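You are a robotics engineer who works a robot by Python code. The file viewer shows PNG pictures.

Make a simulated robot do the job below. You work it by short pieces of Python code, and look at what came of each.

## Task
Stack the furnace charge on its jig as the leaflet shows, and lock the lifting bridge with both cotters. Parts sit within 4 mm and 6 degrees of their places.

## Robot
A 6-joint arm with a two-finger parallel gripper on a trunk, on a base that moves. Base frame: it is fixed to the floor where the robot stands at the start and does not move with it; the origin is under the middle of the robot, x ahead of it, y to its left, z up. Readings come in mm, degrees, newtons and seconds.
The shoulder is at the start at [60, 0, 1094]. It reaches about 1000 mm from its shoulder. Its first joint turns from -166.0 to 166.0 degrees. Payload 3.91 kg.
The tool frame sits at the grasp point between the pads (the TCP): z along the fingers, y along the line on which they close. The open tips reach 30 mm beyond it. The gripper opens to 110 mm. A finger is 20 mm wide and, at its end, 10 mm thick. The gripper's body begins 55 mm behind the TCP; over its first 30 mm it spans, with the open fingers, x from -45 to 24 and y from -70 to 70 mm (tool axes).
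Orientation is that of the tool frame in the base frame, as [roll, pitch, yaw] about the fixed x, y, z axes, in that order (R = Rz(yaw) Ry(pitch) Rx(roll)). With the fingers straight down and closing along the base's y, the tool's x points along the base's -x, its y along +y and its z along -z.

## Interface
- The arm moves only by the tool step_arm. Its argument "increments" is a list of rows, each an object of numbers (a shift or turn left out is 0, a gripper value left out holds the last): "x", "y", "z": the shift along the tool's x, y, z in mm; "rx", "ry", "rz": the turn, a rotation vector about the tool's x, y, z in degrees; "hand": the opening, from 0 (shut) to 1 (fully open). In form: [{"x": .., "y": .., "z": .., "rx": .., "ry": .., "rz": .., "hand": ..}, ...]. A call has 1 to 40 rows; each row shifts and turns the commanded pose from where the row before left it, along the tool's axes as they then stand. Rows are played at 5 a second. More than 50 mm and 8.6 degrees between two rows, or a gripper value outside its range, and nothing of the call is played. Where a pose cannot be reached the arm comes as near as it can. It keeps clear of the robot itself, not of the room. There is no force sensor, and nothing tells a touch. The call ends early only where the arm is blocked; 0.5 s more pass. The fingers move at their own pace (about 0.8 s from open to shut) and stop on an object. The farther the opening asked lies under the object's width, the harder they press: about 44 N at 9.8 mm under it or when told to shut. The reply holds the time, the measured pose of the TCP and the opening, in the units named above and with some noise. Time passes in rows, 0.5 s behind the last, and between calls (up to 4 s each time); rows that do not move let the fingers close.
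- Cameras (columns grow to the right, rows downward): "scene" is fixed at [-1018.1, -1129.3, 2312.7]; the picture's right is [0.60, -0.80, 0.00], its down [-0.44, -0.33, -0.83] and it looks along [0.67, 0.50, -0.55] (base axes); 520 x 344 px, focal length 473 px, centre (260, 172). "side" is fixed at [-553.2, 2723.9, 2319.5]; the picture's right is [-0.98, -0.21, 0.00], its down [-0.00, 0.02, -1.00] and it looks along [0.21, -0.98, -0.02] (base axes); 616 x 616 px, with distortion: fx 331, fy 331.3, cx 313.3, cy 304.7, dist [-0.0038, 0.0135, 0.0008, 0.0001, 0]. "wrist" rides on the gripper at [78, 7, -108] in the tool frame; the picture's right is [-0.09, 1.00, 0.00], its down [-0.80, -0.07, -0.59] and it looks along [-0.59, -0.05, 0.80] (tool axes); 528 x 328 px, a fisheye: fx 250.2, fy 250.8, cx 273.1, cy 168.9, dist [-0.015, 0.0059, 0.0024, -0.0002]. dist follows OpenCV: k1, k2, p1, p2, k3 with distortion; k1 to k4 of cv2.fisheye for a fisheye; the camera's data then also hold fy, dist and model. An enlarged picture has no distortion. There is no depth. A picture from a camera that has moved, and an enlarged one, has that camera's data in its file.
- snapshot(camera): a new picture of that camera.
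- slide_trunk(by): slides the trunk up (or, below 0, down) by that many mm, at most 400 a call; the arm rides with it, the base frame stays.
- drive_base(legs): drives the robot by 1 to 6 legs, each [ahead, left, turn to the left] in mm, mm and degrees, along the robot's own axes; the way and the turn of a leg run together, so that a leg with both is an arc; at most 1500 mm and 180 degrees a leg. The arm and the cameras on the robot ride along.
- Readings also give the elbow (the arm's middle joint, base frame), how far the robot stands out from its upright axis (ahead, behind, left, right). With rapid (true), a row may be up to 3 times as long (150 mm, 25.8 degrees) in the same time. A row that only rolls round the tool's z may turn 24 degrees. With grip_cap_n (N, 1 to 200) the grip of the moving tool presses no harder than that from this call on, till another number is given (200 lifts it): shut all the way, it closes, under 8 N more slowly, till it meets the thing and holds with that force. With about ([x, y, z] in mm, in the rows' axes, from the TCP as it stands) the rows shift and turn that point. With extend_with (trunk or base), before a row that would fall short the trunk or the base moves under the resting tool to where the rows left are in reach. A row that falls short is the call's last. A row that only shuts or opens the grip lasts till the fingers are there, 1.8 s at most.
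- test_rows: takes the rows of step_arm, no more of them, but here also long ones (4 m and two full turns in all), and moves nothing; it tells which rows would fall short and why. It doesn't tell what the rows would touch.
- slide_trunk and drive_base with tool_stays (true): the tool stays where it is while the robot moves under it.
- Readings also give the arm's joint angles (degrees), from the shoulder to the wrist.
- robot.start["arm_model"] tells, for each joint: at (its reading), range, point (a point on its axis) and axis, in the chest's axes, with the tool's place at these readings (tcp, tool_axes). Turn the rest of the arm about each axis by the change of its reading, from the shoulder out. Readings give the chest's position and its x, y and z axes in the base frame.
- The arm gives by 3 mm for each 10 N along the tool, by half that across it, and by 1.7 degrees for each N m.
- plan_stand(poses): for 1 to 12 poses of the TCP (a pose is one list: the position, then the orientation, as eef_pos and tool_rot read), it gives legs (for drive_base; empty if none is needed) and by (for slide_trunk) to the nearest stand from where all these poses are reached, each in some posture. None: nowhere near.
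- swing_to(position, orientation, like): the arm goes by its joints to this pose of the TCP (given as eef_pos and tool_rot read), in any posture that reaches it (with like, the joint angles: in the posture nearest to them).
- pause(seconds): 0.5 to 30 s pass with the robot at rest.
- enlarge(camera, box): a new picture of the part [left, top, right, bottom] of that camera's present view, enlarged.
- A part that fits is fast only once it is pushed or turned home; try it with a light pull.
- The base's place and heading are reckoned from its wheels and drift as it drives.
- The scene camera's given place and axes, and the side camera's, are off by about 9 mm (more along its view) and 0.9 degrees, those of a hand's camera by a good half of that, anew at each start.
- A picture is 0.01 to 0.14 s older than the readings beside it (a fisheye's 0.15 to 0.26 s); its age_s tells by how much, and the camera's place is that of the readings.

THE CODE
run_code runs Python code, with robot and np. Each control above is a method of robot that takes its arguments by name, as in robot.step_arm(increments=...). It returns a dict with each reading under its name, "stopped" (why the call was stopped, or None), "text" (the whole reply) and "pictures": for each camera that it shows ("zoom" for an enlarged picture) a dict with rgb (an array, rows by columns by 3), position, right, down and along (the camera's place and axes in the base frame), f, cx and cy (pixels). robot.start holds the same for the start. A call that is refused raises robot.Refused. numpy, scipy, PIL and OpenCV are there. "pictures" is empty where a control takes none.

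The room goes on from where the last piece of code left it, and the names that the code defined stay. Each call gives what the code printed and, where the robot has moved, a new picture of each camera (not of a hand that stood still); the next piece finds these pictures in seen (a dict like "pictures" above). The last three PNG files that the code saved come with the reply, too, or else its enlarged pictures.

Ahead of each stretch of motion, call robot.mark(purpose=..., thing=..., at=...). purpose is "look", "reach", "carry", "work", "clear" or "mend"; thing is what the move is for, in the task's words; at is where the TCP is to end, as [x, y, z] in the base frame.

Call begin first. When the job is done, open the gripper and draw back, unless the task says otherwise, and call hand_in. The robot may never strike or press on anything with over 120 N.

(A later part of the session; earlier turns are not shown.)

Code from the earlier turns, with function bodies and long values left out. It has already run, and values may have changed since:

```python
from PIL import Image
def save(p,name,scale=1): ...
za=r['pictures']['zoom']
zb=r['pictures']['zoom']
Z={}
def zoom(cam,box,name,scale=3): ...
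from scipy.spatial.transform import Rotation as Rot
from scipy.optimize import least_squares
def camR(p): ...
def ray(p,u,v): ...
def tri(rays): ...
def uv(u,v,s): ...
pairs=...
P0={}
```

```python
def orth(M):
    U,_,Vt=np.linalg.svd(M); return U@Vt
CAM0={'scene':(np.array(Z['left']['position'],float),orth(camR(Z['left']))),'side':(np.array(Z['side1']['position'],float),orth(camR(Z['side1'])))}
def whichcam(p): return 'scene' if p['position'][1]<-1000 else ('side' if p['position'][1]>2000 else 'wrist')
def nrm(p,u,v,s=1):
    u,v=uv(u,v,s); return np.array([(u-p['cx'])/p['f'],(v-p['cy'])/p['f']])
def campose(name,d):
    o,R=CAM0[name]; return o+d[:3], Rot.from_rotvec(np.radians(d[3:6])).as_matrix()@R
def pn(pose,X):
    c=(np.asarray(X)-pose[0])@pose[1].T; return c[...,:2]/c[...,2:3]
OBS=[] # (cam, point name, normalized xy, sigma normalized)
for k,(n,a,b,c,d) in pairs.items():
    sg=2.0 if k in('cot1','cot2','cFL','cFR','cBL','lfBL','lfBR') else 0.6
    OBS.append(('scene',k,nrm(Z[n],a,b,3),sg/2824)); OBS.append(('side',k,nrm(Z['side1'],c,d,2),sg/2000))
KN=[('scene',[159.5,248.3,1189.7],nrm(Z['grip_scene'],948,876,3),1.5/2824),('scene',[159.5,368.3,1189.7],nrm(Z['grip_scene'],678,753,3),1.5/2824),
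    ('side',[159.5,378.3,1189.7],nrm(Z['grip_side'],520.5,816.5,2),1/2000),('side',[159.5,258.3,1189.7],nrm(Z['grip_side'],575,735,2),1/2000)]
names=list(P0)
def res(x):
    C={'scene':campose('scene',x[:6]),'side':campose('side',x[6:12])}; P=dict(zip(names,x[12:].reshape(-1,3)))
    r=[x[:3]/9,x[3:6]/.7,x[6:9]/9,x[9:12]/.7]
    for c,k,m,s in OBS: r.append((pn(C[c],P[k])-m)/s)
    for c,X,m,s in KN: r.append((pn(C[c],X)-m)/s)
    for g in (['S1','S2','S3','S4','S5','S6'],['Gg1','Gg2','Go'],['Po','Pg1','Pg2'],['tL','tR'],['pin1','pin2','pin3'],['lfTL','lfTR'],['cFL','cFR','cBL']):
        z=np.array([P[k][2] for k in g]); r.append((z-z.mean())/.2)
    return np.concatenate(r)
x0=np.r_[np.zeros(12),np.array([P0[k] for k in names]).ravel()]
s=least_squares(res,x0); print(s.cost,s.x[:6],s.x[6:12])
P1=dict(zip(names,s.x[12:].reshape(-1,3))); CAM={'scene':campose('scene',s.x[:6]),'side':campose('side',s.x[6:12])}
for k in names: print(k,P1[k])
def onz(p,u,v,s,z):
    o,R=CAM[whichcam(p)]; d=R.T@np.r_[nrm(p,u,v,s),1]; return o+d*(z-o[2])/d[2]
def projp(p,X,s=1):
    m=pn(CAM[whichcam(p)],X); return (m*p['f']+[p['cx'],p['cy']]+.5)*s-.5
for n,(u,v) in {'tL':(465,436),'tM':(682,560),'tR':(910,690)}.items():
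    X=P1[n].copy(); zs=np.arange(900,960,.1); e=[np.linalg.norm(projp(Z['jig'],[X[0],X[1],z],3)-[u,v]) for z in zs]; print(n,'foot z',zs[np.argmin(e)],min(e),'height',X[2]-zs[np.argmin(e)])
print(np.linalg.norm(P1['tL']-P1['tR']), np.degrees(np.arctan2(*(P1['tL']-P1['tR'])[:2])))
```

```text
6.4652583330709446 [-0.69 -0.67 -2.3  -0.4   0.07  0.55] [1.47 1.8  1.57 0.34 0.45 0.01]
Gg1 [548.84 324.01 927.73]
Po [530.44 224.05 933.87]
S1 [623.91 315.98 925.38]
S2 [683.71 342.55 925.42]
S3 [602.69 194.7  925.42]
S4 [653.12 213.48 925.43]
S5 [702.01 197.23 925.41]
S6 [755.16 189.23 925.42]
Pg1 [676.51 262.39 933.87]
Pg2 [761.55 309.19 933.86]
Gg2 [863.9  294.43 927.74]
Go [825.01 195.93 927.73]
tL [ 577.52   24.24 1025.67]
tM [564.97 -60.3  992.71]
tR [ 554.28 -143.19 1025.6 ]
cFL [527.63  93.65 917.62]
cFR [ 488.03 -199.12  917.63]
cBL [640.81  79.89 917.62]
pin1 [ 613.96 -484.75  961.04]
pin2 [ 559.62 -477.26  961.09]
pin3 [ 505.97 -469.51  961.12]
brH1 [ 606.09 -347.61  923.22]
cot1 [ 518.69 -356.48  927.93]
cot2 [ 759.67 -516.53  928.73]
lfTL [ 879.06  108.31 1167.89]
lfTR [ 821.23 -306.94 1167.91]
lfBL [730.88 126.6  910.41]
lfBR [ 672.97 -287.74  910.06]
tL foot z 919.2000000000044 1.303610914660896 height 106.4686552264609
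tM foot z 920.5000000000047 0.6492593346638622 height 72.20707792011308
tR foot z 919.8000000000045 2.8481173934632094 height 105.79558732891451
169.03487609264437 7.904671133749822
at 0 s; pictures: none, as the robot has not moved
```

```python
AM=robot.start['arm_model']; q0=np.array(AM['at']); AP=np.array(AM['point']); AX=np.array(AM['axis']); RNG=np.array(AM['range'])
T0p=np.array(AM['tcp']); T0R=orth(np.array(AM['tool_axes']).T)
JI=[0,1,3,4,5,6]
def fk(q,chest=np.array([-0.3,0.6,1092.9]),allp=False):
    R=np.eye(3);t=np.zeros(3);pts=[]
    for i in JI:
        pts.append(R@AP[i]+t+chest)
        Ri=Rot.from_rotvec(AX[i]/np.linalg.norm(AX[i])*np.radians(q[i]-q0[i])).as_matrix()
        t=t+R@(AP[i]-Ri@AP[i]);R=R@Ri
    if allp: return R@T0p+t+chest,R@T0R,pts
    return R@T0p+t+chest,R@T0R
def ik(p,R,qs,chest=np.array([-0.3,0.6,1092.9])):
    def f(x):
        q=np.zeros(7);q[JI]=x;a,b=fk(q,chest);return np.r_[a-p,200*Rot.from_matrix(b@R.T).as_rotvec()]
    lo=RNG[JI,0].copy();hi=RNG[JI,1].copy();lo[-1]=-260;hi[-1]=260
    s=least_squares(f,np.clip(np.array(qs)[JI],lo+.1,hi-.1),bounds=(lo,hi));q=np.zeros(7);q[JI]=s.x;return q,np.linalg.norm(s.fun)
def Rtool(camaz,tilt=0):
    # camaz: azimuth of the tool's +x (camera side); tilt>0 leans the hand away from the camera side (camera comes over the tips)
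    a=np.radians(camaz);x=np.array([np.cos(a),np.sin(a),0]);z=np.array([0,0,-1.]);y=np.cross(z,x)
    t=np.radians(tilt);return np.c_[x*np.cos(t)-z*np.sin(t),y,z*np.cos(t)+x*np.sin(t)]
print(Rtool(180,30))
qs=np.array([0,35,0,80,0,65,0.])
for nm,p,az,t in [('Gg2',[864,294,945],180,0),('Gg2',[864,294,945],100,28),('Gg2',[864,294,945],-30,28),('Gg2',[864,294,945],180,-25),('Go',[825,196,945],180,0),('S6',[755,189,945],180,0),('S6',[755,189,945],180,28),('Pg2',[761,309,945],180,0),
   ('tL',[590,22,950],172,28),('tL',[590,22,1070],172,28),('tR',[567,-145,950],172,28),('cot2',[760,-517,945],-90,0),('cot2',[760,-517,945],-90,-25),('br',[690,-350,955],180,0)]:
    qq=qs.copy();qq[0]=-np.degrees(np.arctan2(p[1],p[0]-60));qq[6]=((180-az)-qq[0]+180)%360-180
    q,e=ik(np.array(p,float),Rtool(az,t),qq);print(nm,az,t,q,round(e,1))
sc=robot.start['pictures']['scene']
for nm,(u,v) in {'tableFL':(655,1020),'tableBL':(20,886)}.items(): print(nm,onz(Z['side1'],u,v,2,910))
print('front edge',onz(Z['jig'],0,635,3,910),onz(Z['jig'],640,1030,3,910),onz(Z['right'],0,795,3,910))
for nm,(u,v,z) in {'brH1':(531,407,923.2),'brH2':(860,128,923.2),'pin4':(629,738,961),'barH1':(493,760,926),'barH4':(764,554,926),'barH7':(1017,360,926),'cot1tip':(463,502,920),'cot2tip':(1173,314,920)}.items(): print(nm,onz(Z['right'],u,v,3,z))
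zoom('side',[250,425,305,462],'sideR',2)
zoom('scene',[322,205,372,252],'sceneR',3)
```

```text
[[-0.87  0.   -0.5 ]
 [ 0.    1.    0.  ]
 [ 0.5   0.   -0.87]]
Gg2 180 0 [-24.84  85.37   0.     2.    -0.89  83.06  24.87] 46.9
Gg2 100 28 [-17.94  84.78   0.     2.    27.05  81.3   98.55] 38.4
Gg2 -30 28 [ -29.67   88.75    0.      2.    -24.87   74.58 -116.97] 5.1
Gg2 180 -25 [-27.    81.76   0.    14.24 -12.58  62.02  30.75] 0.0
Go 180 0 [-19.12  84.93   0.     2.    -0.05  92.92  19.11] 0.7
S6 180 0 [-20.41  68.98   0.    36.41  -0.04  74.6   20.42] 0.0
S6 180 28 [-18.07  85.6    0.     2.     9.12 115.    20.53] 17.6
Pg2 180 0 [-28.68  77.72   0.    17.61  -0.04  84.66  28.67] 0.0
tL 172 28 [-6.73 58.27  0.   61.82  6.84 87.13 12.74] 0.0
tL 172 28 [ -6.74  49.41   0.    57.39   6.94 100.31  14.34] 0.0
tR 172 28 [ 8.72 58.14  0.   63.5  -0.36 86.33 -0.61] 0.0
cot2 -90 0 [  31.7    85.48    0.      2.     -1.05   80.94 -121.64] 56.8
cot2 -90 -25 [  36.51   84.48    0.      2.     19.25   88.43 -122.82] 94.9
br 180 0 [ 23.87  68.36   0.    35.98  -0.02  75.63 -23.87] 0.0
tableFL [482.45 446.82 910.  ]
tableBL [957.46 392.15 910.  ]
front edge [433.07  76.91 910.  ] [ 400.92 -163.25  910.  ] [ 379.38 -309.95  910.  ]
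brH1 [ 606.11 -347.6   923.2 ]
brH2 [ 790.38 -358.84  923.2 ]
pin4 [ 451.58 -462.08  961.  ]
barH1 [ 458.63 -419.46  926.  ]
barH4 [ 584.09 -436.04  926.  ]
barH7 [ 710.4  -452.27  926.  ]
cot1tip [ 558.91 -352.35  920.  ]
cot2tip [ 766.9  -476.26  920.  ]
at 0 s; pictures: sideR.png, sceneR.png
```

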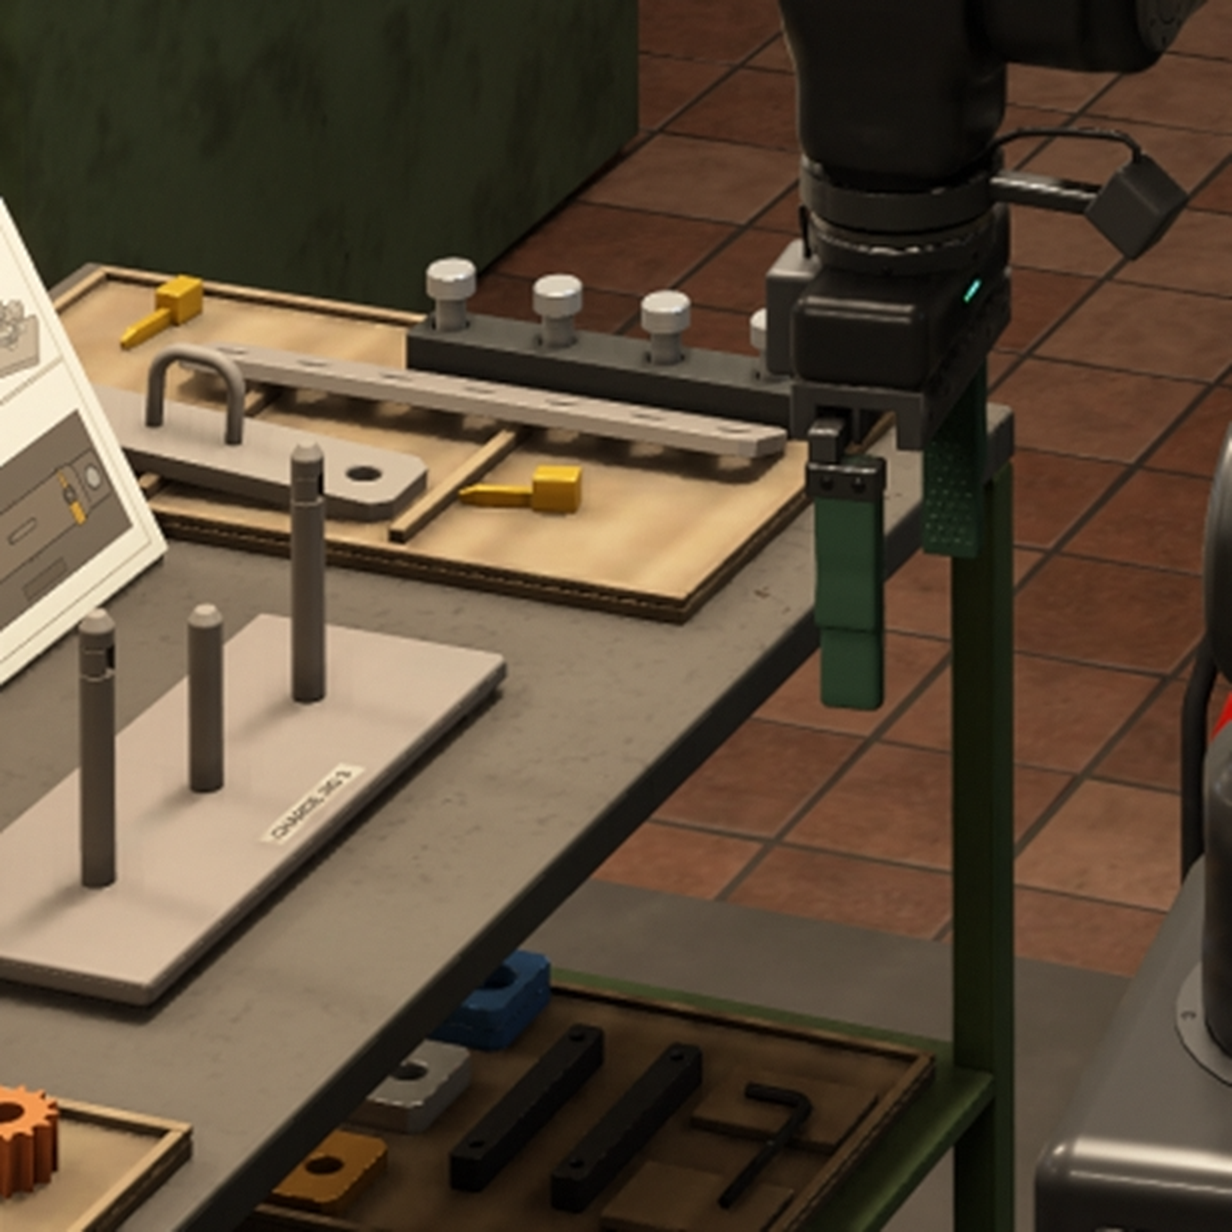

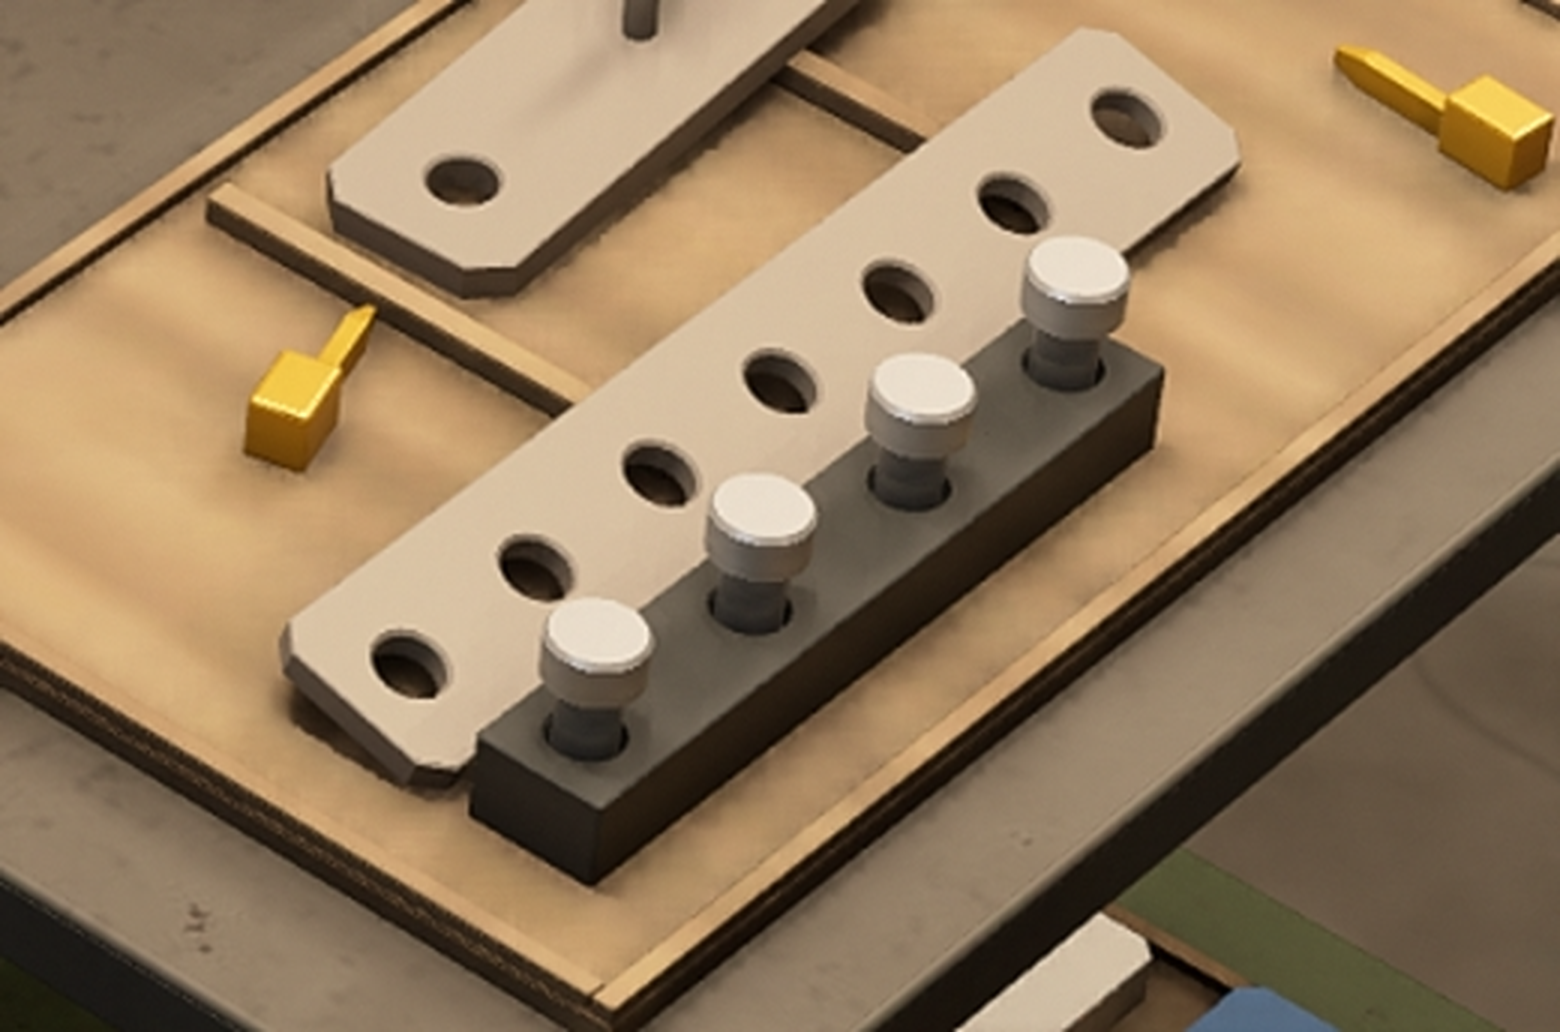

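```python
w=zoom('wrist',[120,100,208,200],'wl',2);print(w['rgb'].shape,{a:b for a,b in w.items() if a!='rgb'})
w=zoom('wrist',[340,95,428,195],'wr',2);print({a:b for a,b in w.items() if a!='rgb'})
r=robot.snapshot(camera='wrist');print(r.keys());print(r['text'])
save(r['pictures']['wrist'],'w0.png',3)
ch=np.array([79,-51,1092.9])
for nm,p,az,t in [('Gg2',[864,294,945],-60,30),('Gg2',[864,294,945],-90,30),('Go',[825,196,945],-90,30),('Go',[825,196,945],180,0),('S6',[755,189,945],180,0),('S3',[615,195,945],172,30),('S4',[665,213,945],172,30),('S1',[636,316,945],172,30),('Pg2',[761,309,945],180,0),
   ('tL',[590,22,950],172,30),('tL',[590,22,1070],172,30),('tR',[567,-145,1070],172,30),('cot2',[760,-517,945],-100,0),('br',[690,-350,955],180,0)]:
    qq=qs.copy();qq[0]=-np.degrees(np.arctan2(p[1]+51,p[0]-139));qq[6]=((180-az)-qq[0]+180)%360-180
    q,e=ik(np.array(p,float),Rtool(az,t),qq,ch);print(nm,az,t,q,round(e,1))
```

```text
(528, 528, 3) {'position': array([  80.6,  320. , 1328. ]), 'right': array([ 0.09,  1.  , -0.  ]), 'down': array([ 0.8 , -0.07,  0.59]), 'along': array([ 0.59, -0.05, -0.8 ]), 'f': 1119.6, 'cx': 821.6, 'cy': 366.4, 'age_s': 0.184}
{'position': array([  80.6,  320. , 1328. ]), 'right': array([ 0.09,  1.  , -0.  ]), 'down': array([ 0.8 , -0.07,  0.59]), 'along': array([ 0.59, -0.05, -0.8 ]), 'f': 1109.8, 'cx': -302.0, 'cy': 393.2, 'age_s': 0.184}
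dict_keys(['stopped', 'text', 'taken', 'pictures'])
taken
Gg2 -60 30 [-36.93  89.31   0.     2.   -29.97  90.81 -83.34] 7.4
Gg2 -90 30 [-36.22  88.72   0.     2.   -25.81  97.72 -57.49] 43.4
Go -90 30 [-31.44  81.22   0.    18.98 -25.43  95.93 -57.59] 0.0
Go 180 0 [-24.99  70.41   0.    33.35  -0.04  76.23  25.  ] 0.0
S6 180 0 [-27.01  60.92   0.    53.74  -0.04  65.34  27.02] 0.0
S3 172 30 [-27.68  58.45   0.    61.18  16.97  85.68  30.57] 0.0
S4 172 30 [-27.07  64.4    0.    48.12  16.68  92.66  32.11] 0.0
S1 172 30 [-35.63  66.78   0.    42.27  20.18  93.41  40.8 ] 0.0
Pg2 180 0 [-35.33  68.76   0.    36.92  -0.04  74.33  35.33] 0.0
tL 172 30 [-12.77  51.73   0.    76.42  10.33  80.35  16.44] 0.0
tL 172 30 [-12.78  41.37   0.    72.32  10.22  94.58  19.03] 0.0
tR 172 30 [ 4.56 39.85  0.   76.7   1.7  93.38  3.09] 0.0
cot2 -100 0 [  32.05   80.26    0.     12.06   -0.01   87.65 -112.05] 0.0
br 180 0 [ 22.48  56.1    0.    62.05  -0.02  61.81 -22.47] 0.0
at 0 s; pictures: wl.png, wr.png, w0.png
```

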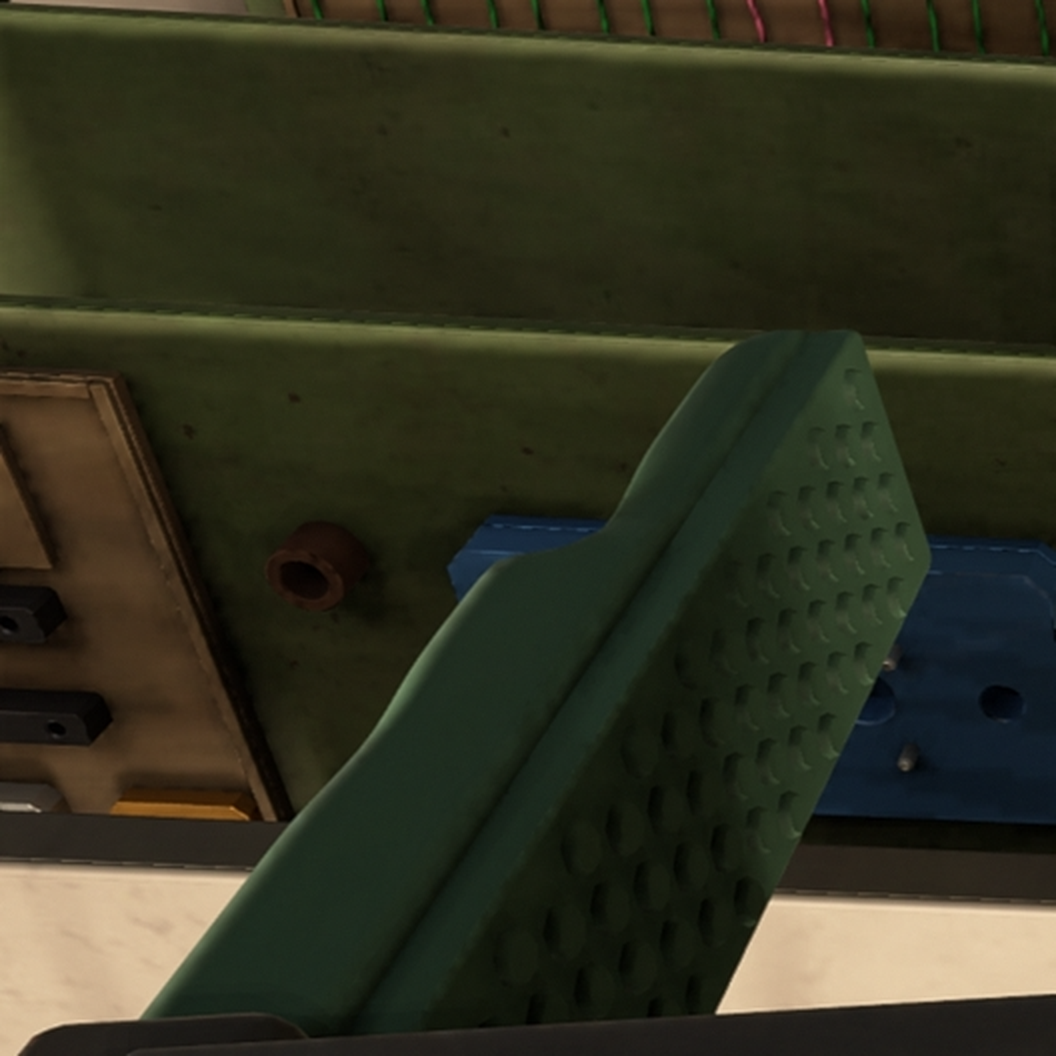

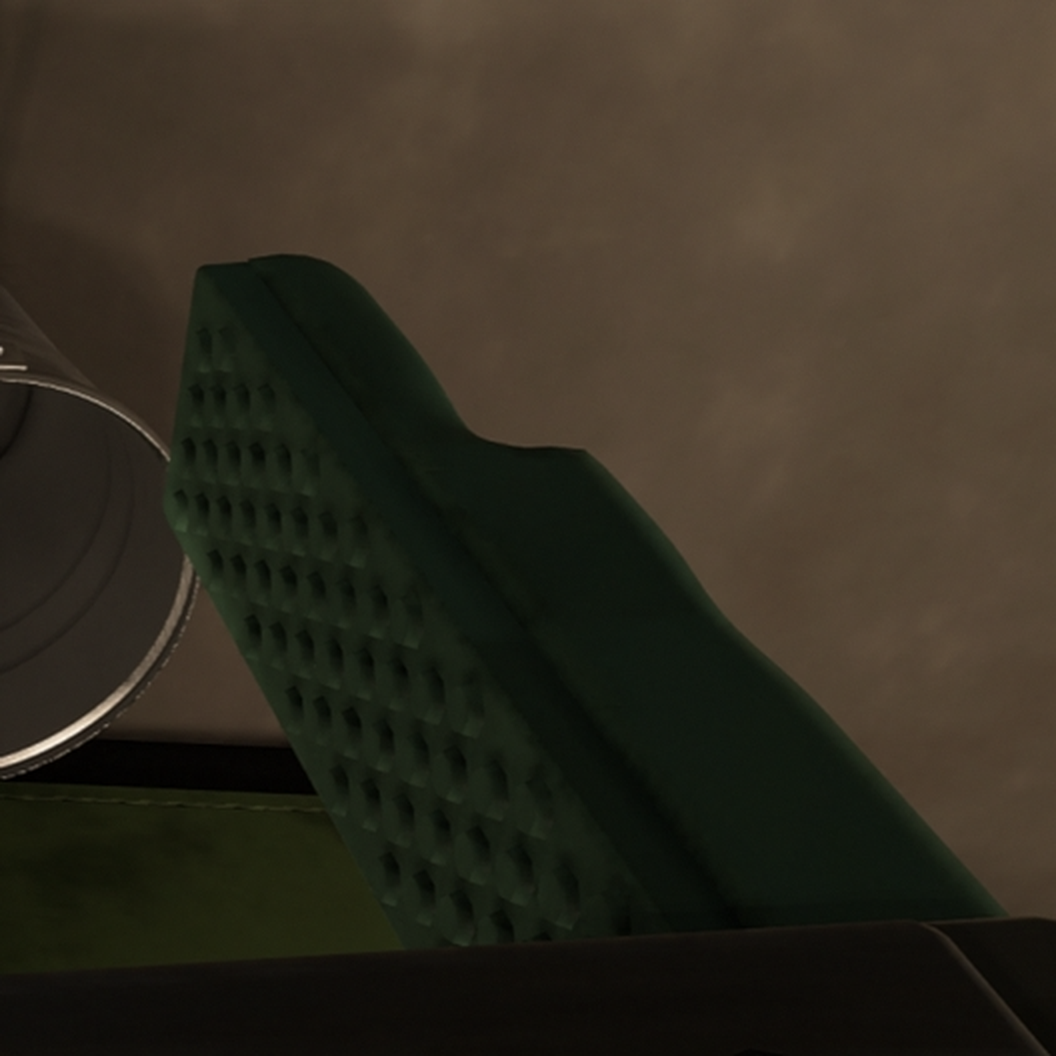

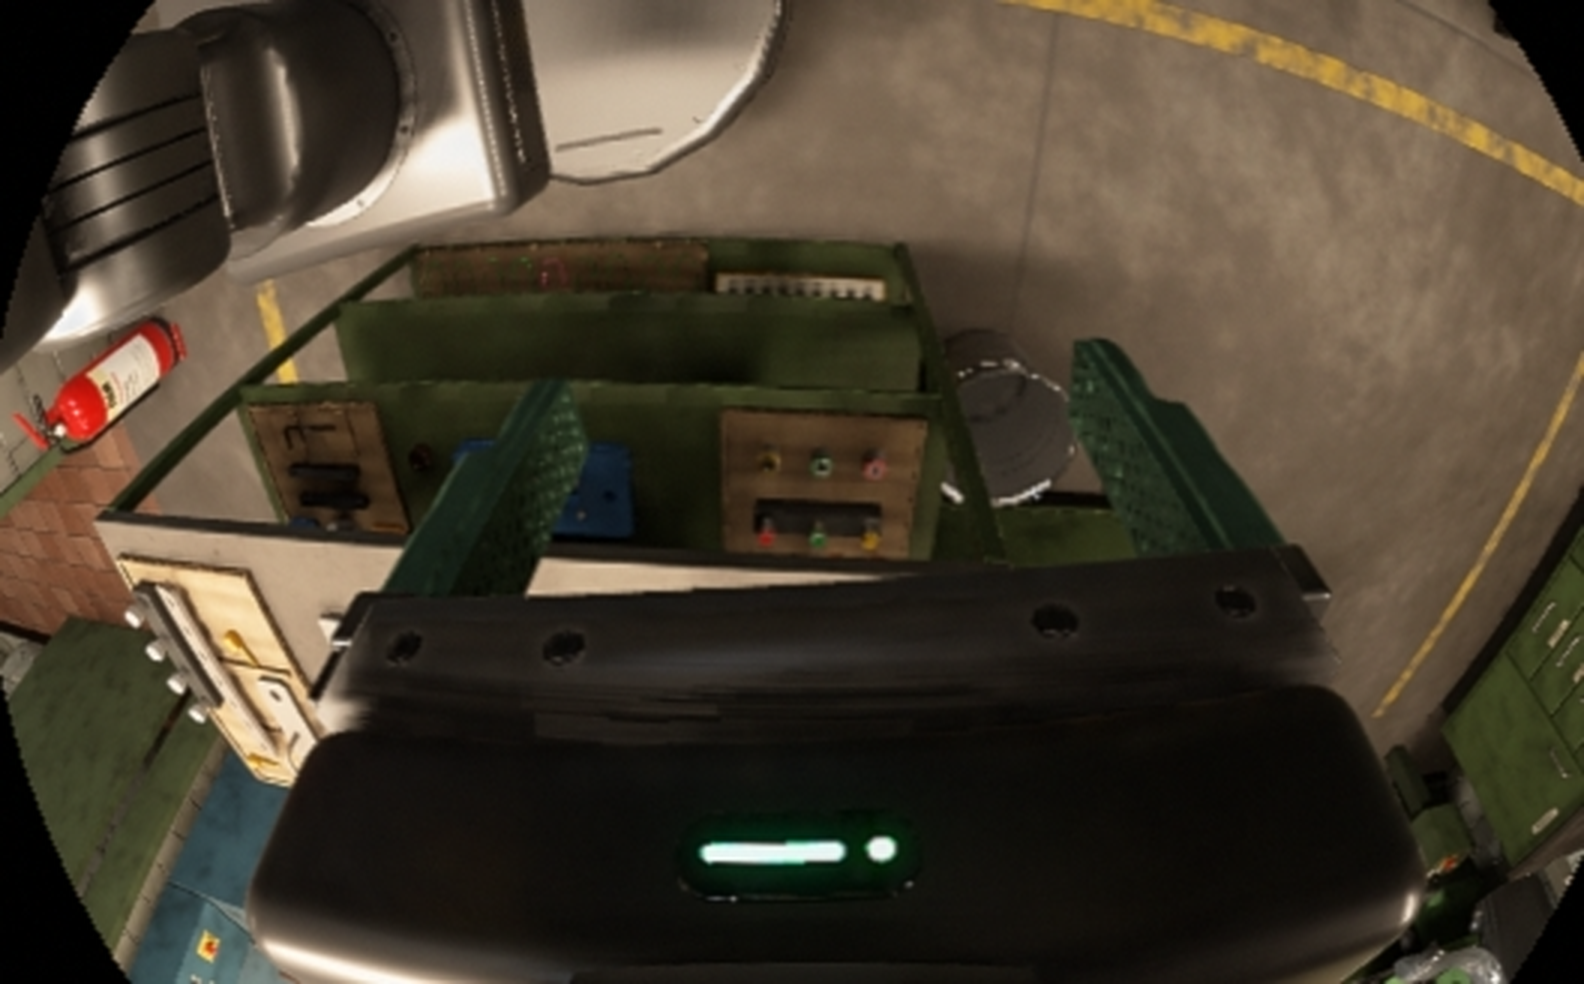

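```python
th=np.radians(-7.9);U=np.array([np.cos(th),np.sin(th),0]);V=np.array([-np.sin(th),np.cos(th),0])
def ikq(tip,az,t,ch):
    R=Rtool(az,t);p=np.array(tip,float)-30*R[:,2]
    qq=qs.copy();qq[0]=-np.degrees(np.arctan2(p[1]-ch[1],p[0]-ch[0]-60));qq[6]=((180-az)-qq[0]+180)%360-180
    return ik(p,R,qq,ch)
for u_,v_ in [(90,-20),(90,0),(95,-30)]:
    ch=U*u_+V*v_+[0,0,1092.9];print(u_,v_,ch)
    for nm,p,az,t in [('Gg2',[864,294,917],-60,30),('Gg2',[864,294,1000],-60,30),('Gg2',[864,294,917],-40,30),('Go',[825,196,917],-90,30),('cot2',[760,-517,915],-100,0),('cot2',[760,-517,985],-100,0),('cot2',[760,-517,915],-100,10)]:
        q,e=ikq(p,az,t,ch);print('  ',nm,az,t,q,round(e,1))
# hand-eye from finger corners
w0=robot.start['pictures']['wrist']
HE0R=orth(camR(w0))@Rot.from_euler('xyz',robot.start['tool_rot'],degrees=True).as_matrix(); HE0p=np.array([78,7,-108.])
print(HE0R)
FOBS=[([10,-55,30],nrm(Z['wl'],860,330,2)),([-10,-55,30],nrm(Z['wl'],932,562,2)),([10,55,30],nrm(Z['wr'],198,266,2)),([-10,55,30],nrm(Z['wr'],163,510,2))]
for X,m in FOBS: print(X,m,pn((HE0p,HE0R),np.array(X,float)))
def rs(d): return np.r_[d[:3]/5,d[3:]/.5,np.concatenate([(pn((HE0p+d[:3],Rot.from_rotvec(np.radians(d[3:])).as_matrix()@HE0R),np.array(X,float))-m)/.002 for X,m in FOBS])]
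s2=least_squares(rs,np.zeros(6));print(s2.x,s2.fun)
```

```text
90 -20 [  86.4   -32.18 1092.9 ]
   Gg2 -60 30 [-37.19  86.71   0.     7.97 -29.78  89.52 -81.44] 0.0
   Gg2 -60 30 [-37.2   83.42   0.     2.   -30.09  97.26 -86.07] 1.5
   Gg2 -40 30 [-36.95  76.03   0.    31.71 -31.68  68.2  -92.09] 0.0
   Go -90 30 [-31.49  79.3    0.    23.5  -25.33  93.6  -56.42] 0.0
   cot2 -100 0 [  33.51   82.02    0.      8.24   -0.01   89.7  -113.51] 0.0
   cot2 -100 0 [  33.5    79.78    0.      2.     -0.02   98.06 -113.51] 0.6
   cot2 -100 10 [  30.76   77.48    0.     20.39   -9.54   78.68 -109.17] 0.0
90 0 [  89.15  -12.37 1092.9 ]
   Gg2 -60 30 [-36.13  82.26   0.    17.78 -30.01  84.36 -79.68] 0.0
   Gg2 -60 30 [-36.14  78.42   0.    12.72 -29.87  92.08 -84.11] 0.0
   Gg2 -40 30 [-35.81  73.73   0.    36.87 -32.31  65.21 -91.44] 0.0
   Go -90 30 [-30.29  76.89   0.    28.83 -25.61  90.47 -56.22] 0.0
   cot2 -100 0 [  34.8    84.91    0.      2.     -0.05   92.63 -114.81] 2.1
   cot2 -100 0 [  34.75   79.86    0.      2.     -0.15   96.53 -114.77] 7.7
   cot2 -100 10 [  32.13   79.89    0.     15.13   -9.38   81.26 -111.01] 0.0
95 -30 [  89.98  -42.77 1092.9 ]
   Gg2 -60 30 [-37.96  88.08   0.     4.96 -29.73  91.33 -81.59] 0.0
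   Gg2 -60 30 [-37.99  83.43   0.     2.   -30.1   97.24 -85.37] 3.5
   Gg2 -40 30 [-37.77  76.57   0.    30.52 -31.56  69.18 -91.74] 0.0
   Go -90 30 [-32.32  79.69   0.    22.61 -25.11  94.4  -55.91] 0.0
   cot2 -100 0 [  33.     79.21    0.     14.32   -0.01   86.43 -113.  ] 0.0
   cot2 -100 0 [  33.     76.49    0.      9.     -0.01   94.47 -113.  ] 0.0
   cot2 -100 10 [  30.21   75.48    0.     24.73   -9.66   76.46 -108.22] 0.0
[[-0.09  1.    0.  ]
 [-0.8  -0.07 -0.59]
 [-0.59 -0.05  0.8 ]]
[10, -55, 30] [-0.35 -0.18] [-0.36 -0.15]
[-10, -55, 30] [-0.32 -0.08] [-0.32 -0.04]
[10, 55, 30] [ 0.36 -0.23] [ 0.36 -0.21]
[-10, 55, 30] [ 0.35 -0.12] [ 0.35 -0.09]
[-1.7  -0.97 -4.57  0.35 -0.12  0.25] [-0.34 -0.19 -0.91  0.69 -0.25  0.51 -0.47 -0.84  0.87  1.03 -0.1  -1.29 -0.25  1.32]
at 0 s; pictures: none, as the robot has not moved
```

```python
HE=(HE0p+s2.x[:3],Rot.from_rotvec(np.radians(s2.x[3:])).as_matrix()@HE0R)
for i in range(3):
    p=robot.snapshot(camera='wrist')['pictures']['wrist'];print(np.array(p['position']).tolist(),np.array(p['along']).tolist())
def show(r):
    print({k:r[k] for k in ('stopped','clock','eef_pos','tool_rot','grip_width','joint angles','chest position','robot x, y, heading') if k in r})
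robot.mark(purpose='reach',thing='first spacer (stand close enough to reach both trays and the jig)',at=[251,266,1220])
r=robot.drive_base(legs=[[91,-48,0]]);print(r['text']);LAST=r
```

```text
[80.6, 320.0, 1328.0] [0.5923, -0.0533, -0.8039]
[80.6, 320.0, 1328.0] [0.5923, -0.0533, -0.8039]
[80.6, 320.0, 1328.0] [0.5923, -0.0533, -0.8039]
clock: 1.5
eef_pos: [252.1, 263.3, 1219.4]
tool_rot: [-179.9, 0.0, 180.0]
grip_width: 109.9
joint angles: [-83.7, 3.0, 0.0, 95.1, 0.0, 81.9, 83.7]
elbow: [147.5, -77.5, 1525.0]
trunk travel left (down, up): [-509.0, 31.0]
robot x, y, heading: [90.9, -48.5, -0.0]
stands out: [280.0, 280.0, 384.0, 280.0]
chest position: [91.1, -48.0, 1094.8]
chest axes: [[1.0, 0.0, 0.0002], [0.0, 1.0, -0.0006], [-0.0002, 0.0006, 1.0]]
at 2 s; pictures: scene, wrist, side
```

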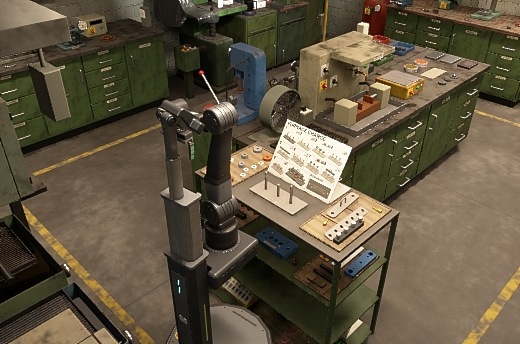

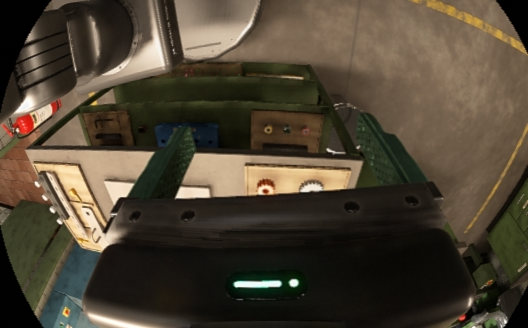

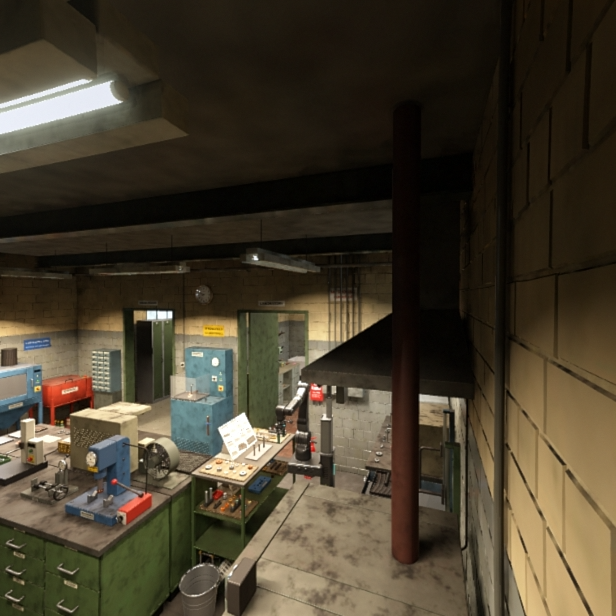

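```python
def toolpose_from(p):
    R=orth(camR(p)).T@HE0R; return np.array(p['position'],float)-R@HE0p,R
print(toolpose_from(robot.start['pictures']['wrist']),toolpose_from(seen['wrist']),seen['wrist']['position'])
print(fk(np.array(LAST['joint angles']),np.array(LAST['chest position']))[0])
def Rw(w): return Rtool(w[3],w[4])@Rot.from_euler('x',w[5],degrees=True).as_matrix()
def tcp(w): R=Rw(w); return np.array(w[:3],float)-30*R[:,2],R
def w_from(p,R,azref=180):
    z=R[:,2];x=R[:,0]
    az=np.degrees(np.arctan2(x[1],x[0]));az=(az-azref+180)%360-180+azref
    tilt=np.degrees(np.arcsin(-x[2]));M=Rtool(az,tilt).T@R;roll=np.degrees(np.arctan2(M[2,1],M[1,1]))
    return np.r_[p+30*z,az,tilt,roll]
WS=np.array([1,1,1,5.6,5.6,5.6])
def make_path(w0,vias,acc=20.):
    # vias: list of (w, blend radius mm, speed mm/row on the segment that leads to it)
    W=[np.array(w0,float)]+[np.array(v[0],float) for v in vias];n=len(vias)
    L=[max(np.linalg.norm((W[i+1]-W[i])[:3]),1e-6) for i in range(n)]
    pts=[W[0]];vl=[vias[0][2]];seg=[0]
    def line(a,b,v,k):
        m=max(2,int(np.linalg.norm((b-a)*WS)/1.0)+1)
        for t in np.linspace(0,1,m)[1:]: pts.append(a+(b-a)*t);vl.append(v);seg.append(k)
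    cur=W[0];used=0
    for i in range(n):
        if i<n-1 and vias[i][1]>0:
            r=vias[i][1];fa=min(r/L[i],1-used);fb=min(r/L[i+1],.5 if i+1<n-1 else .95)
            a=W[i+1]+(W[i]-W[i+1])*fa;b=W[i+1]+(W[i+2]-W[i+1])*fb
            line(cur,a,vias[i][2],i)
            m=max(3,int(np.linalg.norm((b-a)*WS)*1.3)+1)
            for t in np.linspace(0,1,m)[1:]:
                pts.append((1-t)**2*a+2*t*(1-t)*W[i+1]+t*t*b);vl.append(vias[i][2]*(1-t)+vias[i+1][2]*t);seg.append(i if t<.5 else i+1)
            cur=b;used=fb
        else: line(cur,W[i+1],vias[i][2],i);cur=W[i+1];used=0
    pts=np.array(pts);vl=np.array(vl,float);seg=np.array(seg)
    d=np.diff(pts,axis=0);ds=np.maximum(np.linalg.norm(d[:,:3],axis=1),5.6*np.linalg.norm(d[:,3:],axis=1))
    keep=np.r_[True,ds>1e-6];pts=pts[keep];vl=vl[keep];seg=seg[keep];ds=ds[ds>1e-6]
    T=np.diff(pts,axis=0)[:,:3]/ds[:,None]
    if len(T)>2:
        k=np.linalg.norm(np.diff(T,axis=0),axis=1)/np.maximum((ds[1:]+ds[:-1])/2,.3);vl[1:-1]=np.minimum(vl[1:-1],np.maximum(np.sqrt(1.3*acc/np.maximum(k,1e-9)),6))
    v=vl.copy();v[0]=min(v[0],3);v[-1]=min(v[-1],2)
    for i in range(1,len(v)): v[i]=min(v[i],np.sqrt(v[i-1]**2+2*acc*ds[i-1]))
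    for i in range(len(v)-2,-1,-1): v[i]=min(v[i],np.sqrt(v[i+1]**2+2*acc*.7*ds[i]))
    t=np.r_[0,np.cumsum(ds/((v[1:]+v[:-1])/2))];N=max(1,int(np.ceil(t[-1]-.05)));ts=np.linspace(0,t[-1],N+1)[1:]
    return np.array([np.interp(ts,t,pts[:,j]) for j in range(6)]).T,seg[np.clip(np.searchsorted(t,ts),0,len(seg)-1)]
def rows_from(w0,ws):
    p,R=tcp(w0);rows=[]
    for w in ws:
        p2,R2=tcp(w);d=R.T@(p2-p);rv=np.degrees(Rot.from_matrix(R.T@R2).as_rotvec())
        rows.append(dict(zip(['x','y','z','rx','ry','rz'],[round(float(a),4) for a in np.r_[d,rv]])));p,R=p2,R2
    return rows
# --- clearance model
def boxpts(x0,x1,y0,y1,z0,z1,st):
    g=[np.linspace(a,b,max(2,int(abs(b-a)/st)+1)) for a,b in((x0,x1),(y0,y1),(z0,z1))]
    X=np.array(np.meshgrid(*g,indexing='ij')).reshape(3,-1).T
    m=np.isin(X[:,0],[x0,x1])|np.isin(X[:,1],[y0,y1])|np.isin(X[:,2],[z0,z1]);return X[m]
BODY=np.vstack([boxpts(-45,24,-70,70,-85,-55,4),boxpts(-50,32,-75,75,-125,-85,8),boxpts(-50,50,-55,55,-270,-125,12),boxpts(62,108,-12,26,-145,-98,8)])
def gripper_pts(op):
    f=np.vstack([boxpts(-10,10,op/2,op/2+10,12,30,2.5),boxpts(-10,10,op/2,op/2+19,-55,12,4)]);return np.vstack([f,f*[1,-1,1]])
def sd_cyl(X,c,r,z0,z1):
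    a=np.hypot(X[:,0]-c[0],X[:,1]-c[1])-r;b=np.maximum(z0-X[:,2],X[:,2]-z1)
    return np.where((a>0)&(b>0),np.hypot(a,b),np.maximum(a,b))
def sd_box(X,c,R,h):
    q=np.abs((X-c)@R)-h;return np.linalg.norm(np.maximum(q,0),axis=1)+np.minimum(q.max(1),0)
def segbox(a,b,wd,z0,z1):
    a=np.array(a[:2]);b=np.array(b[:2]);d=b-a;l=np.linalg.norm(d);d=d/l
    return ('box',np.r_[(a+b)/2,(z0+z1)/2],np.array([[d[0],-d[1],0],[d[1],d[0],0],[0,0,1]]),np.array([l/2,wd/2,(z1-z0)/2]))
OB={}
RAD={'S':14,'G':28,'P':20}
for k in ['S1','S2','S3','S4','S5','S6','Gg1','Gg2','Go','Po','Pg1','Pg2']: OB[k]=('cyl',P1[k],RAD[k[0]],910,P1[k][2])
for k in ['tL','tM','tR']: OB[k]=('cyl',P1[k],7,910,P1[k][2])
a,b,c,d=[P1[k] for k in('lfBL','lfBR','lfTL','lfTR')];e1=(a-b)/np.linalg.norm(a-b);e2=(c-a);l2=np.linalg.norm(e2);e2=e2-e1*(e1@e2);e2/=np.linalg.norm(e2)
OB['leaflet']=('box',(a+b+c+d)/4,np.c_[e1,e2,np.cross(e1,e2)],np.array([np.linalg.norm(a-b)/2,l2/2,3]))
tFR=onz(Z['side1'],822,803,2,918);tFL=onz(Z['side1'],644,975,2,918);tBL=onz(Z['side1'],112,858,2,918);tBR=onz(Z['side1'],320,703,2,918)
print('tray',tFR,tFL,tBL,tBR,onz(Z['left'],457,858,3,918),onz(Z['left'],937,77,3,918))
tFR=onz(Z['left'],457,858,3,918);tBL=onz(Z['left'],937,77,3,918)
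for i,(a,b) in enumerate([(tFR,tFL),(tFL,tBL),(tBL,tBR),(tBR,tFR)]): OB['rim%d'%i]=segbox(a,b,6,910,918.5)
def clear(w,op,skip=()):
    p,R=tcp(w);X=np.vstack([gripper_pts(op),BODY])@R.T+p;out={}
    for k,o in OB.items():
        if k in skip: continue
        out[k]=(sd_cyl(X,*o[1:]) if o[0]=='cyl' else sd_box(X,*o[1:])).min()
    k=min(out,key=out.get);return round(out[k],1),k
for k in ['S1','S2','S3','S4','S5','S6']:
    print(k,[(az,clear([*P1[k][:2],919,az,30,0],42,(k,))) for az in (130,150,172,195,215,240,262)])
```

```text
(array([ 158.6,  313. , 1220. ]), array([[-1., -0.,  0.],
       [ 0.,  1., -0.],
       [ 0., -0., -1.]])) (array([ 250.69,  263.94, 1220.03]), array([[-1., -0.,  0.],
       [-0.,  1., -0.],
       [-0., -0., -1.]])) [ 172.5  270.9 1327.9]
[ 251.59  264.02 1221.84]
tray [474.65 191.85 918.  ] [504.32 414.69 918.  ] [909.15 360.87 918.  ] [879.78 138.13 918.  ] [472.48 184.67 918.  ] [911.98 349.22 918.  ]
S1 [(130, (np.float64(9.8), 'S2')), (150, (np.float64(11.3), 'S2')), (172, (np.float64(17.3), 'Pg1')), (195, (np.float64(10.0), 'Pg1')), (215, (np.float64(14.1), 'Pg1')), (240, (np.float64(15.9), 'Gg1')), (262, (np.float64(9.9), 'S2'))]
S2 [(130, (np.float64(12.0), 'rim1')), (150, (np.float64(9.5), 'rim1')), (172, (np.float64(8.6), 'rim1')), (195, (np.float64(6.7), 'rim1')), (215, (np.float64(9.1), 'rim1')), (240, (np.float64(14.3), 'rim1')), (262, (np.float64(21.7), 'S1'))]
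S3 [(130, (np.float64(-2.9), 'rim3')), (150, (np.float64(-2.7), 'rim3')), (172, (np.float64(-2.0), 'rim3')), (195, (np.float64(-2.4), 'rim3')), (215, (np.float64(-0.0), 'rim3')), (240, (np.float64(5.5), 'rim3')), (262, (np.float64(4.2), 'S4'))]
S4 [(130, (np.float64(3.0), 'Pg1')), (150, (np.float64(0.5), 'Pg1')), (172, (np.float64(-4.3), 'Pg1')), (195, (np.float64(-2.4), 'Pg1')), (215, (np.float64(4.2), 'S5')), (240, (np.float64(4.2), 'S5')), (262, (np.float64(5.7), 'S5'))]
S5 [(130, (np.float64(-2.5), 'leaflet')), (150, (np.float64(-2.4), 'leaflet')), (172, (np.float64(-2.2), 'leaflet')), (195, (np.float64(5.9), 'rim3')), (215, (np.float64(8.0), 'Pg1')), (240, (np.float64(4.2), 'S6')), (262, (np.float64(4.2), 'S4'))]
S6 [(130, (np.float64(-3.0), 'leaflet')), (150, (np.float64(-2.8), 'leaflet')), (172, (np.float64(-2.0), 'leaflet')), (195, (np.float64(4.4), 'rim3')), (215, (np.float64(7.2), 'rim3')), (240, (np.float64(2.0), 'Go')), (262, (np.float64(1.9), 'Go'))]
at 2 s; pictures: none, as the robot has not moved
```

```python
def measured(azref=180):
    p=robot.snapshot(camera='wrist')['pictures']['wrist'];return w_from(*toolpose_from(p),azref)
CMD=measured();print(CMD)
LOG=[]
def go(vias,hand=None,hand_seg=0,tail=(),cap=None,acc=20.,verbose=True,head=()):
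    """vias: (w,blend,speed); hand: opening in mm set from segment hand_seg on; head/tail: extra rows"""
    global CMD,LAST
    rows=[]
    if vias:
        ws,sg=make_path(CMD,vias,acc);rows=rows_from(CMD,ws)
        if hand is not None:
            i=int(np.argmax(sg>=hand_seg));rows[i]['hand']=hand/110.
    rows=list(head)+rows+list(tail)
    kw={} if cap is None else {'grip_cap_n':cap}
    for i in range(0,len(rows),40):
        r=robot.step_arm(increments=rows[i:i+40],**kw);LAST=r
        if r['stopped']: break
    if vias: CMD=np.array(vias[-1][0],float)
    m=measured(CMD[3]);LOG.append((CMD.copy(),m))
    if verbose: print(len(rows),'rows; t',r['clock'],'cmd',CMD,'err',m-CMD,'grip',r['grip_width'],'q',r['joint angles'],'chest z',r['chest position'][2])
    if r['stopped']: print(r['text']); raise RuntimeError('stopped: %s'%r['stopped'])
    return m
def chk(vias,op,skip=(),w0=None):
    ws,sg=make_path(CMD if w0 is None else w0,vias);c=[clear(w,op,skip) for w in ws];print('min clearance',min(c),'rows',len(ws));return min(c)[0]
def dirv(az): return np.array([np.cos(np.radians(az)),np.sin(np.radians(az)),0])
def W(p,z,az,tilt=0,roll=0): return np.array([p[0],p[1],z,az,tilt,roll],float)
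g=P1['S1']+5.6*dirv(172)
vias=[(W(g,1050,172,30),150,44),(W(g,975,172,30),0,35)]
chk(vias,44)
print(robot.test_rows(increments=rows_from(CMD,make_path(CMD,vias)[0]))['text'])
robot.mark(purpose='reach',thing='first spacer',at=tcp(W(g,919,172,30))[0].round().tolist())
m=go(vias,hand=44)
```

```text
[ 250.74  263.91 1190.03  180.11    0.09    0.06]
min clearance (np.float64(45.4), 'S1') rows 13
every row is in reach
13 rows; t 5.2 cmd [618.36 316.76 975.   172.    30.     0.  ] err [ -1.25  -2.16   0.59   0.02 -60.03   0.02] grip 43.5 q [-36.0, 60.2, 0.0, 45.9, 20.4, 95.9, 42.2] chest z 1093.8
at 5 s; pictures: scene, wrist, side
```

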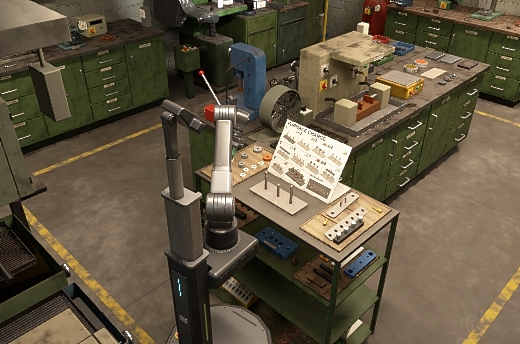

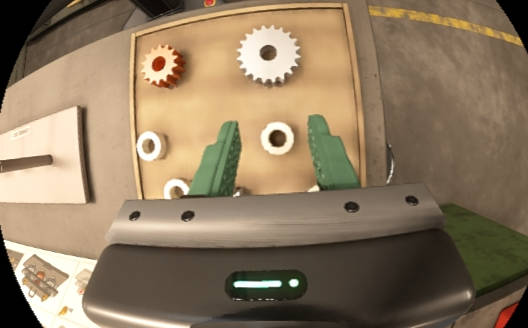

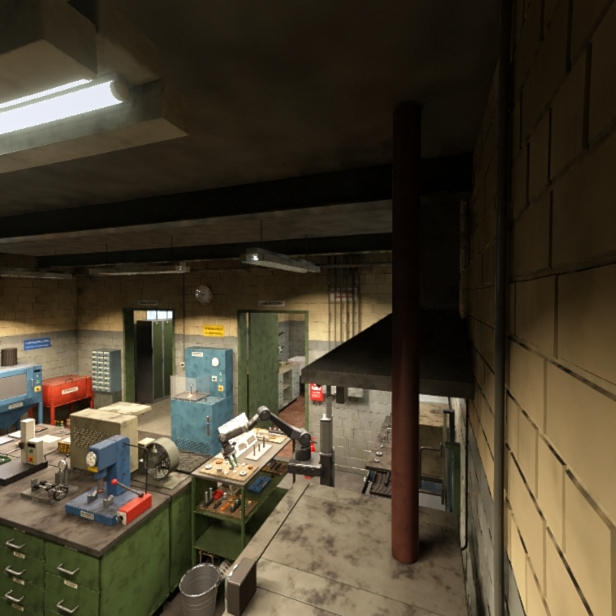

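```python
from PIL import ImageDraw
from scipy.ndimage import map_coordinates, gaussian_filter
def w_from(p,R,azref=180):
    z=R[:,2];x=R[:,0]
    az=np.degrees(np.arctan2(x[1],x[0]));az=(az-azref+180)%360-180+azref
    tilt=np.degrees(np.arcsin(x[2]));M=Rtool(az,tilt).T@R;roll=np.degrees(np.arctan2(M[2,1],M[1,1]))
    return np.r_[p+30*z,az,tilt,roll]
print(measured(),LAST['eef_pos'],toolpose_from(seen['wrist'])[0],LAST['tool_rot'])
def posefor(p,he=None):
    c=whichcam(p)
    if c!='wrist': return CAM[c]
    he=he or HE;tp,tR=toolpose_from(p);return tp+tR@he[0],he[1]@tR.T
def projp(p,X,s=1):
    m=pn(posefor(p),np.asarray(X,float))
    if p.get('model')=='fisheye':
        r=np.linalg.norm(m,axis=-1,keepdims=True);t=np.arctan(r);k=p['dist'];m=m/np.maximum(r,1e-9)*t*(1+k[0]*t**2+k[1]*t**4+k[2]*t**6+k[3]*t**8)
    return (m*[p['f'],p.get('fy',p['f'])]+[p['cx'],p['cy']]+.5)*s-.5
def onz(p,u,v,s,z):
    o,R=posefor(p);d=R.T@np.r_[nrm(p,u,v,s),1];return o+d*(z-o[2])/d[2]
FULL={c:robot.snapshot(camera=c)['pictures'][c] for c in('scene','side')}
def zoomat(cam,X,half=44):
    p=robot.snapshot(camera=cam)['pictures'][cam] if cam=='wrist' else FULL[cam]
    u,v=projp(p,X);h,w_=p['rgb'].shape[:2];hv=half*344/520 if cam=='scene' else half
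    u=np.clip(u,half,w_-half);v=np.clip(v,hv,h-hv)
    return robot.enlarge(camera=cam,box=[int(round(a)) for a in(u-half,v-hv,u+half,v+hv)])['pictures']['zoom']
def circ(c,r,n=72,R=np.eye(3)):
    a=np.linspace(0,2*np.pi,n,endpoint=False);return np.asarray(c,float)+r*np.c_[np.cos(a),np.sin(a),0*a]@R.T
def draw(p,items,name,s=2):
    im=Image.fromarray(np.asarray(p['rgb']).astype(np.uint8));im=im.resize((im.width*s,im.height*s),Image.LANCZOS);d=ImageDraw.Draw(im)
    for it in items:
        for u,v in projp(p,np.atleast_2d(it),s): d.ellipse([u-1.2,v-1.2,u+1.2,v+1.2],fill=(255,0,255))
    if name: im.save(name)
    return im
def tile(ims,name,cols=2):
    w_=max(i.width for i in ims);h=max(i.height for i in ims);rows=(len(ims)+cols-1)//cols
    o=Image.new('RGB',(w_*min(cols,len(ims)),h*rows))
    for k,i in enumerate(ims): o.paste(i,(k%cols*w_,k//cols*h))
    o.save(name)
V1={k:zoomat('wrist',P1[k],44) for k in ['S1','Gg1','Po','S3']}
tile([draw(V1[k],[circ(P1[k],8),circ(P1[k],RAD[k[0]])],None,1) for k in V1],'a.png')
p_,R_=toolpose_from(seen['wrist']);FP=np.array([[x,y,30] for x in(-10,10) for y in(-31.75,-21.75,21.75,31.75)])@R_.T+p_
V1s=zoomat('side',P1['S1']+[0,0,60],51);draw(V1s,[FP],'b.png',2)
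V1c=zoomat('scene',P1['S1']+[0,0,60],43);draw(V1c,[FP],'c.png',3)
```

```text
[617.11 314.6  975.59 172.02  30.03   0.03] [632.6, 313.6, 1001.8] [ 631.98  312.53 1001.57] [-179.9, -30.0, 171.8]
at 5 s; pictures: a.png, b.png, c.png
```

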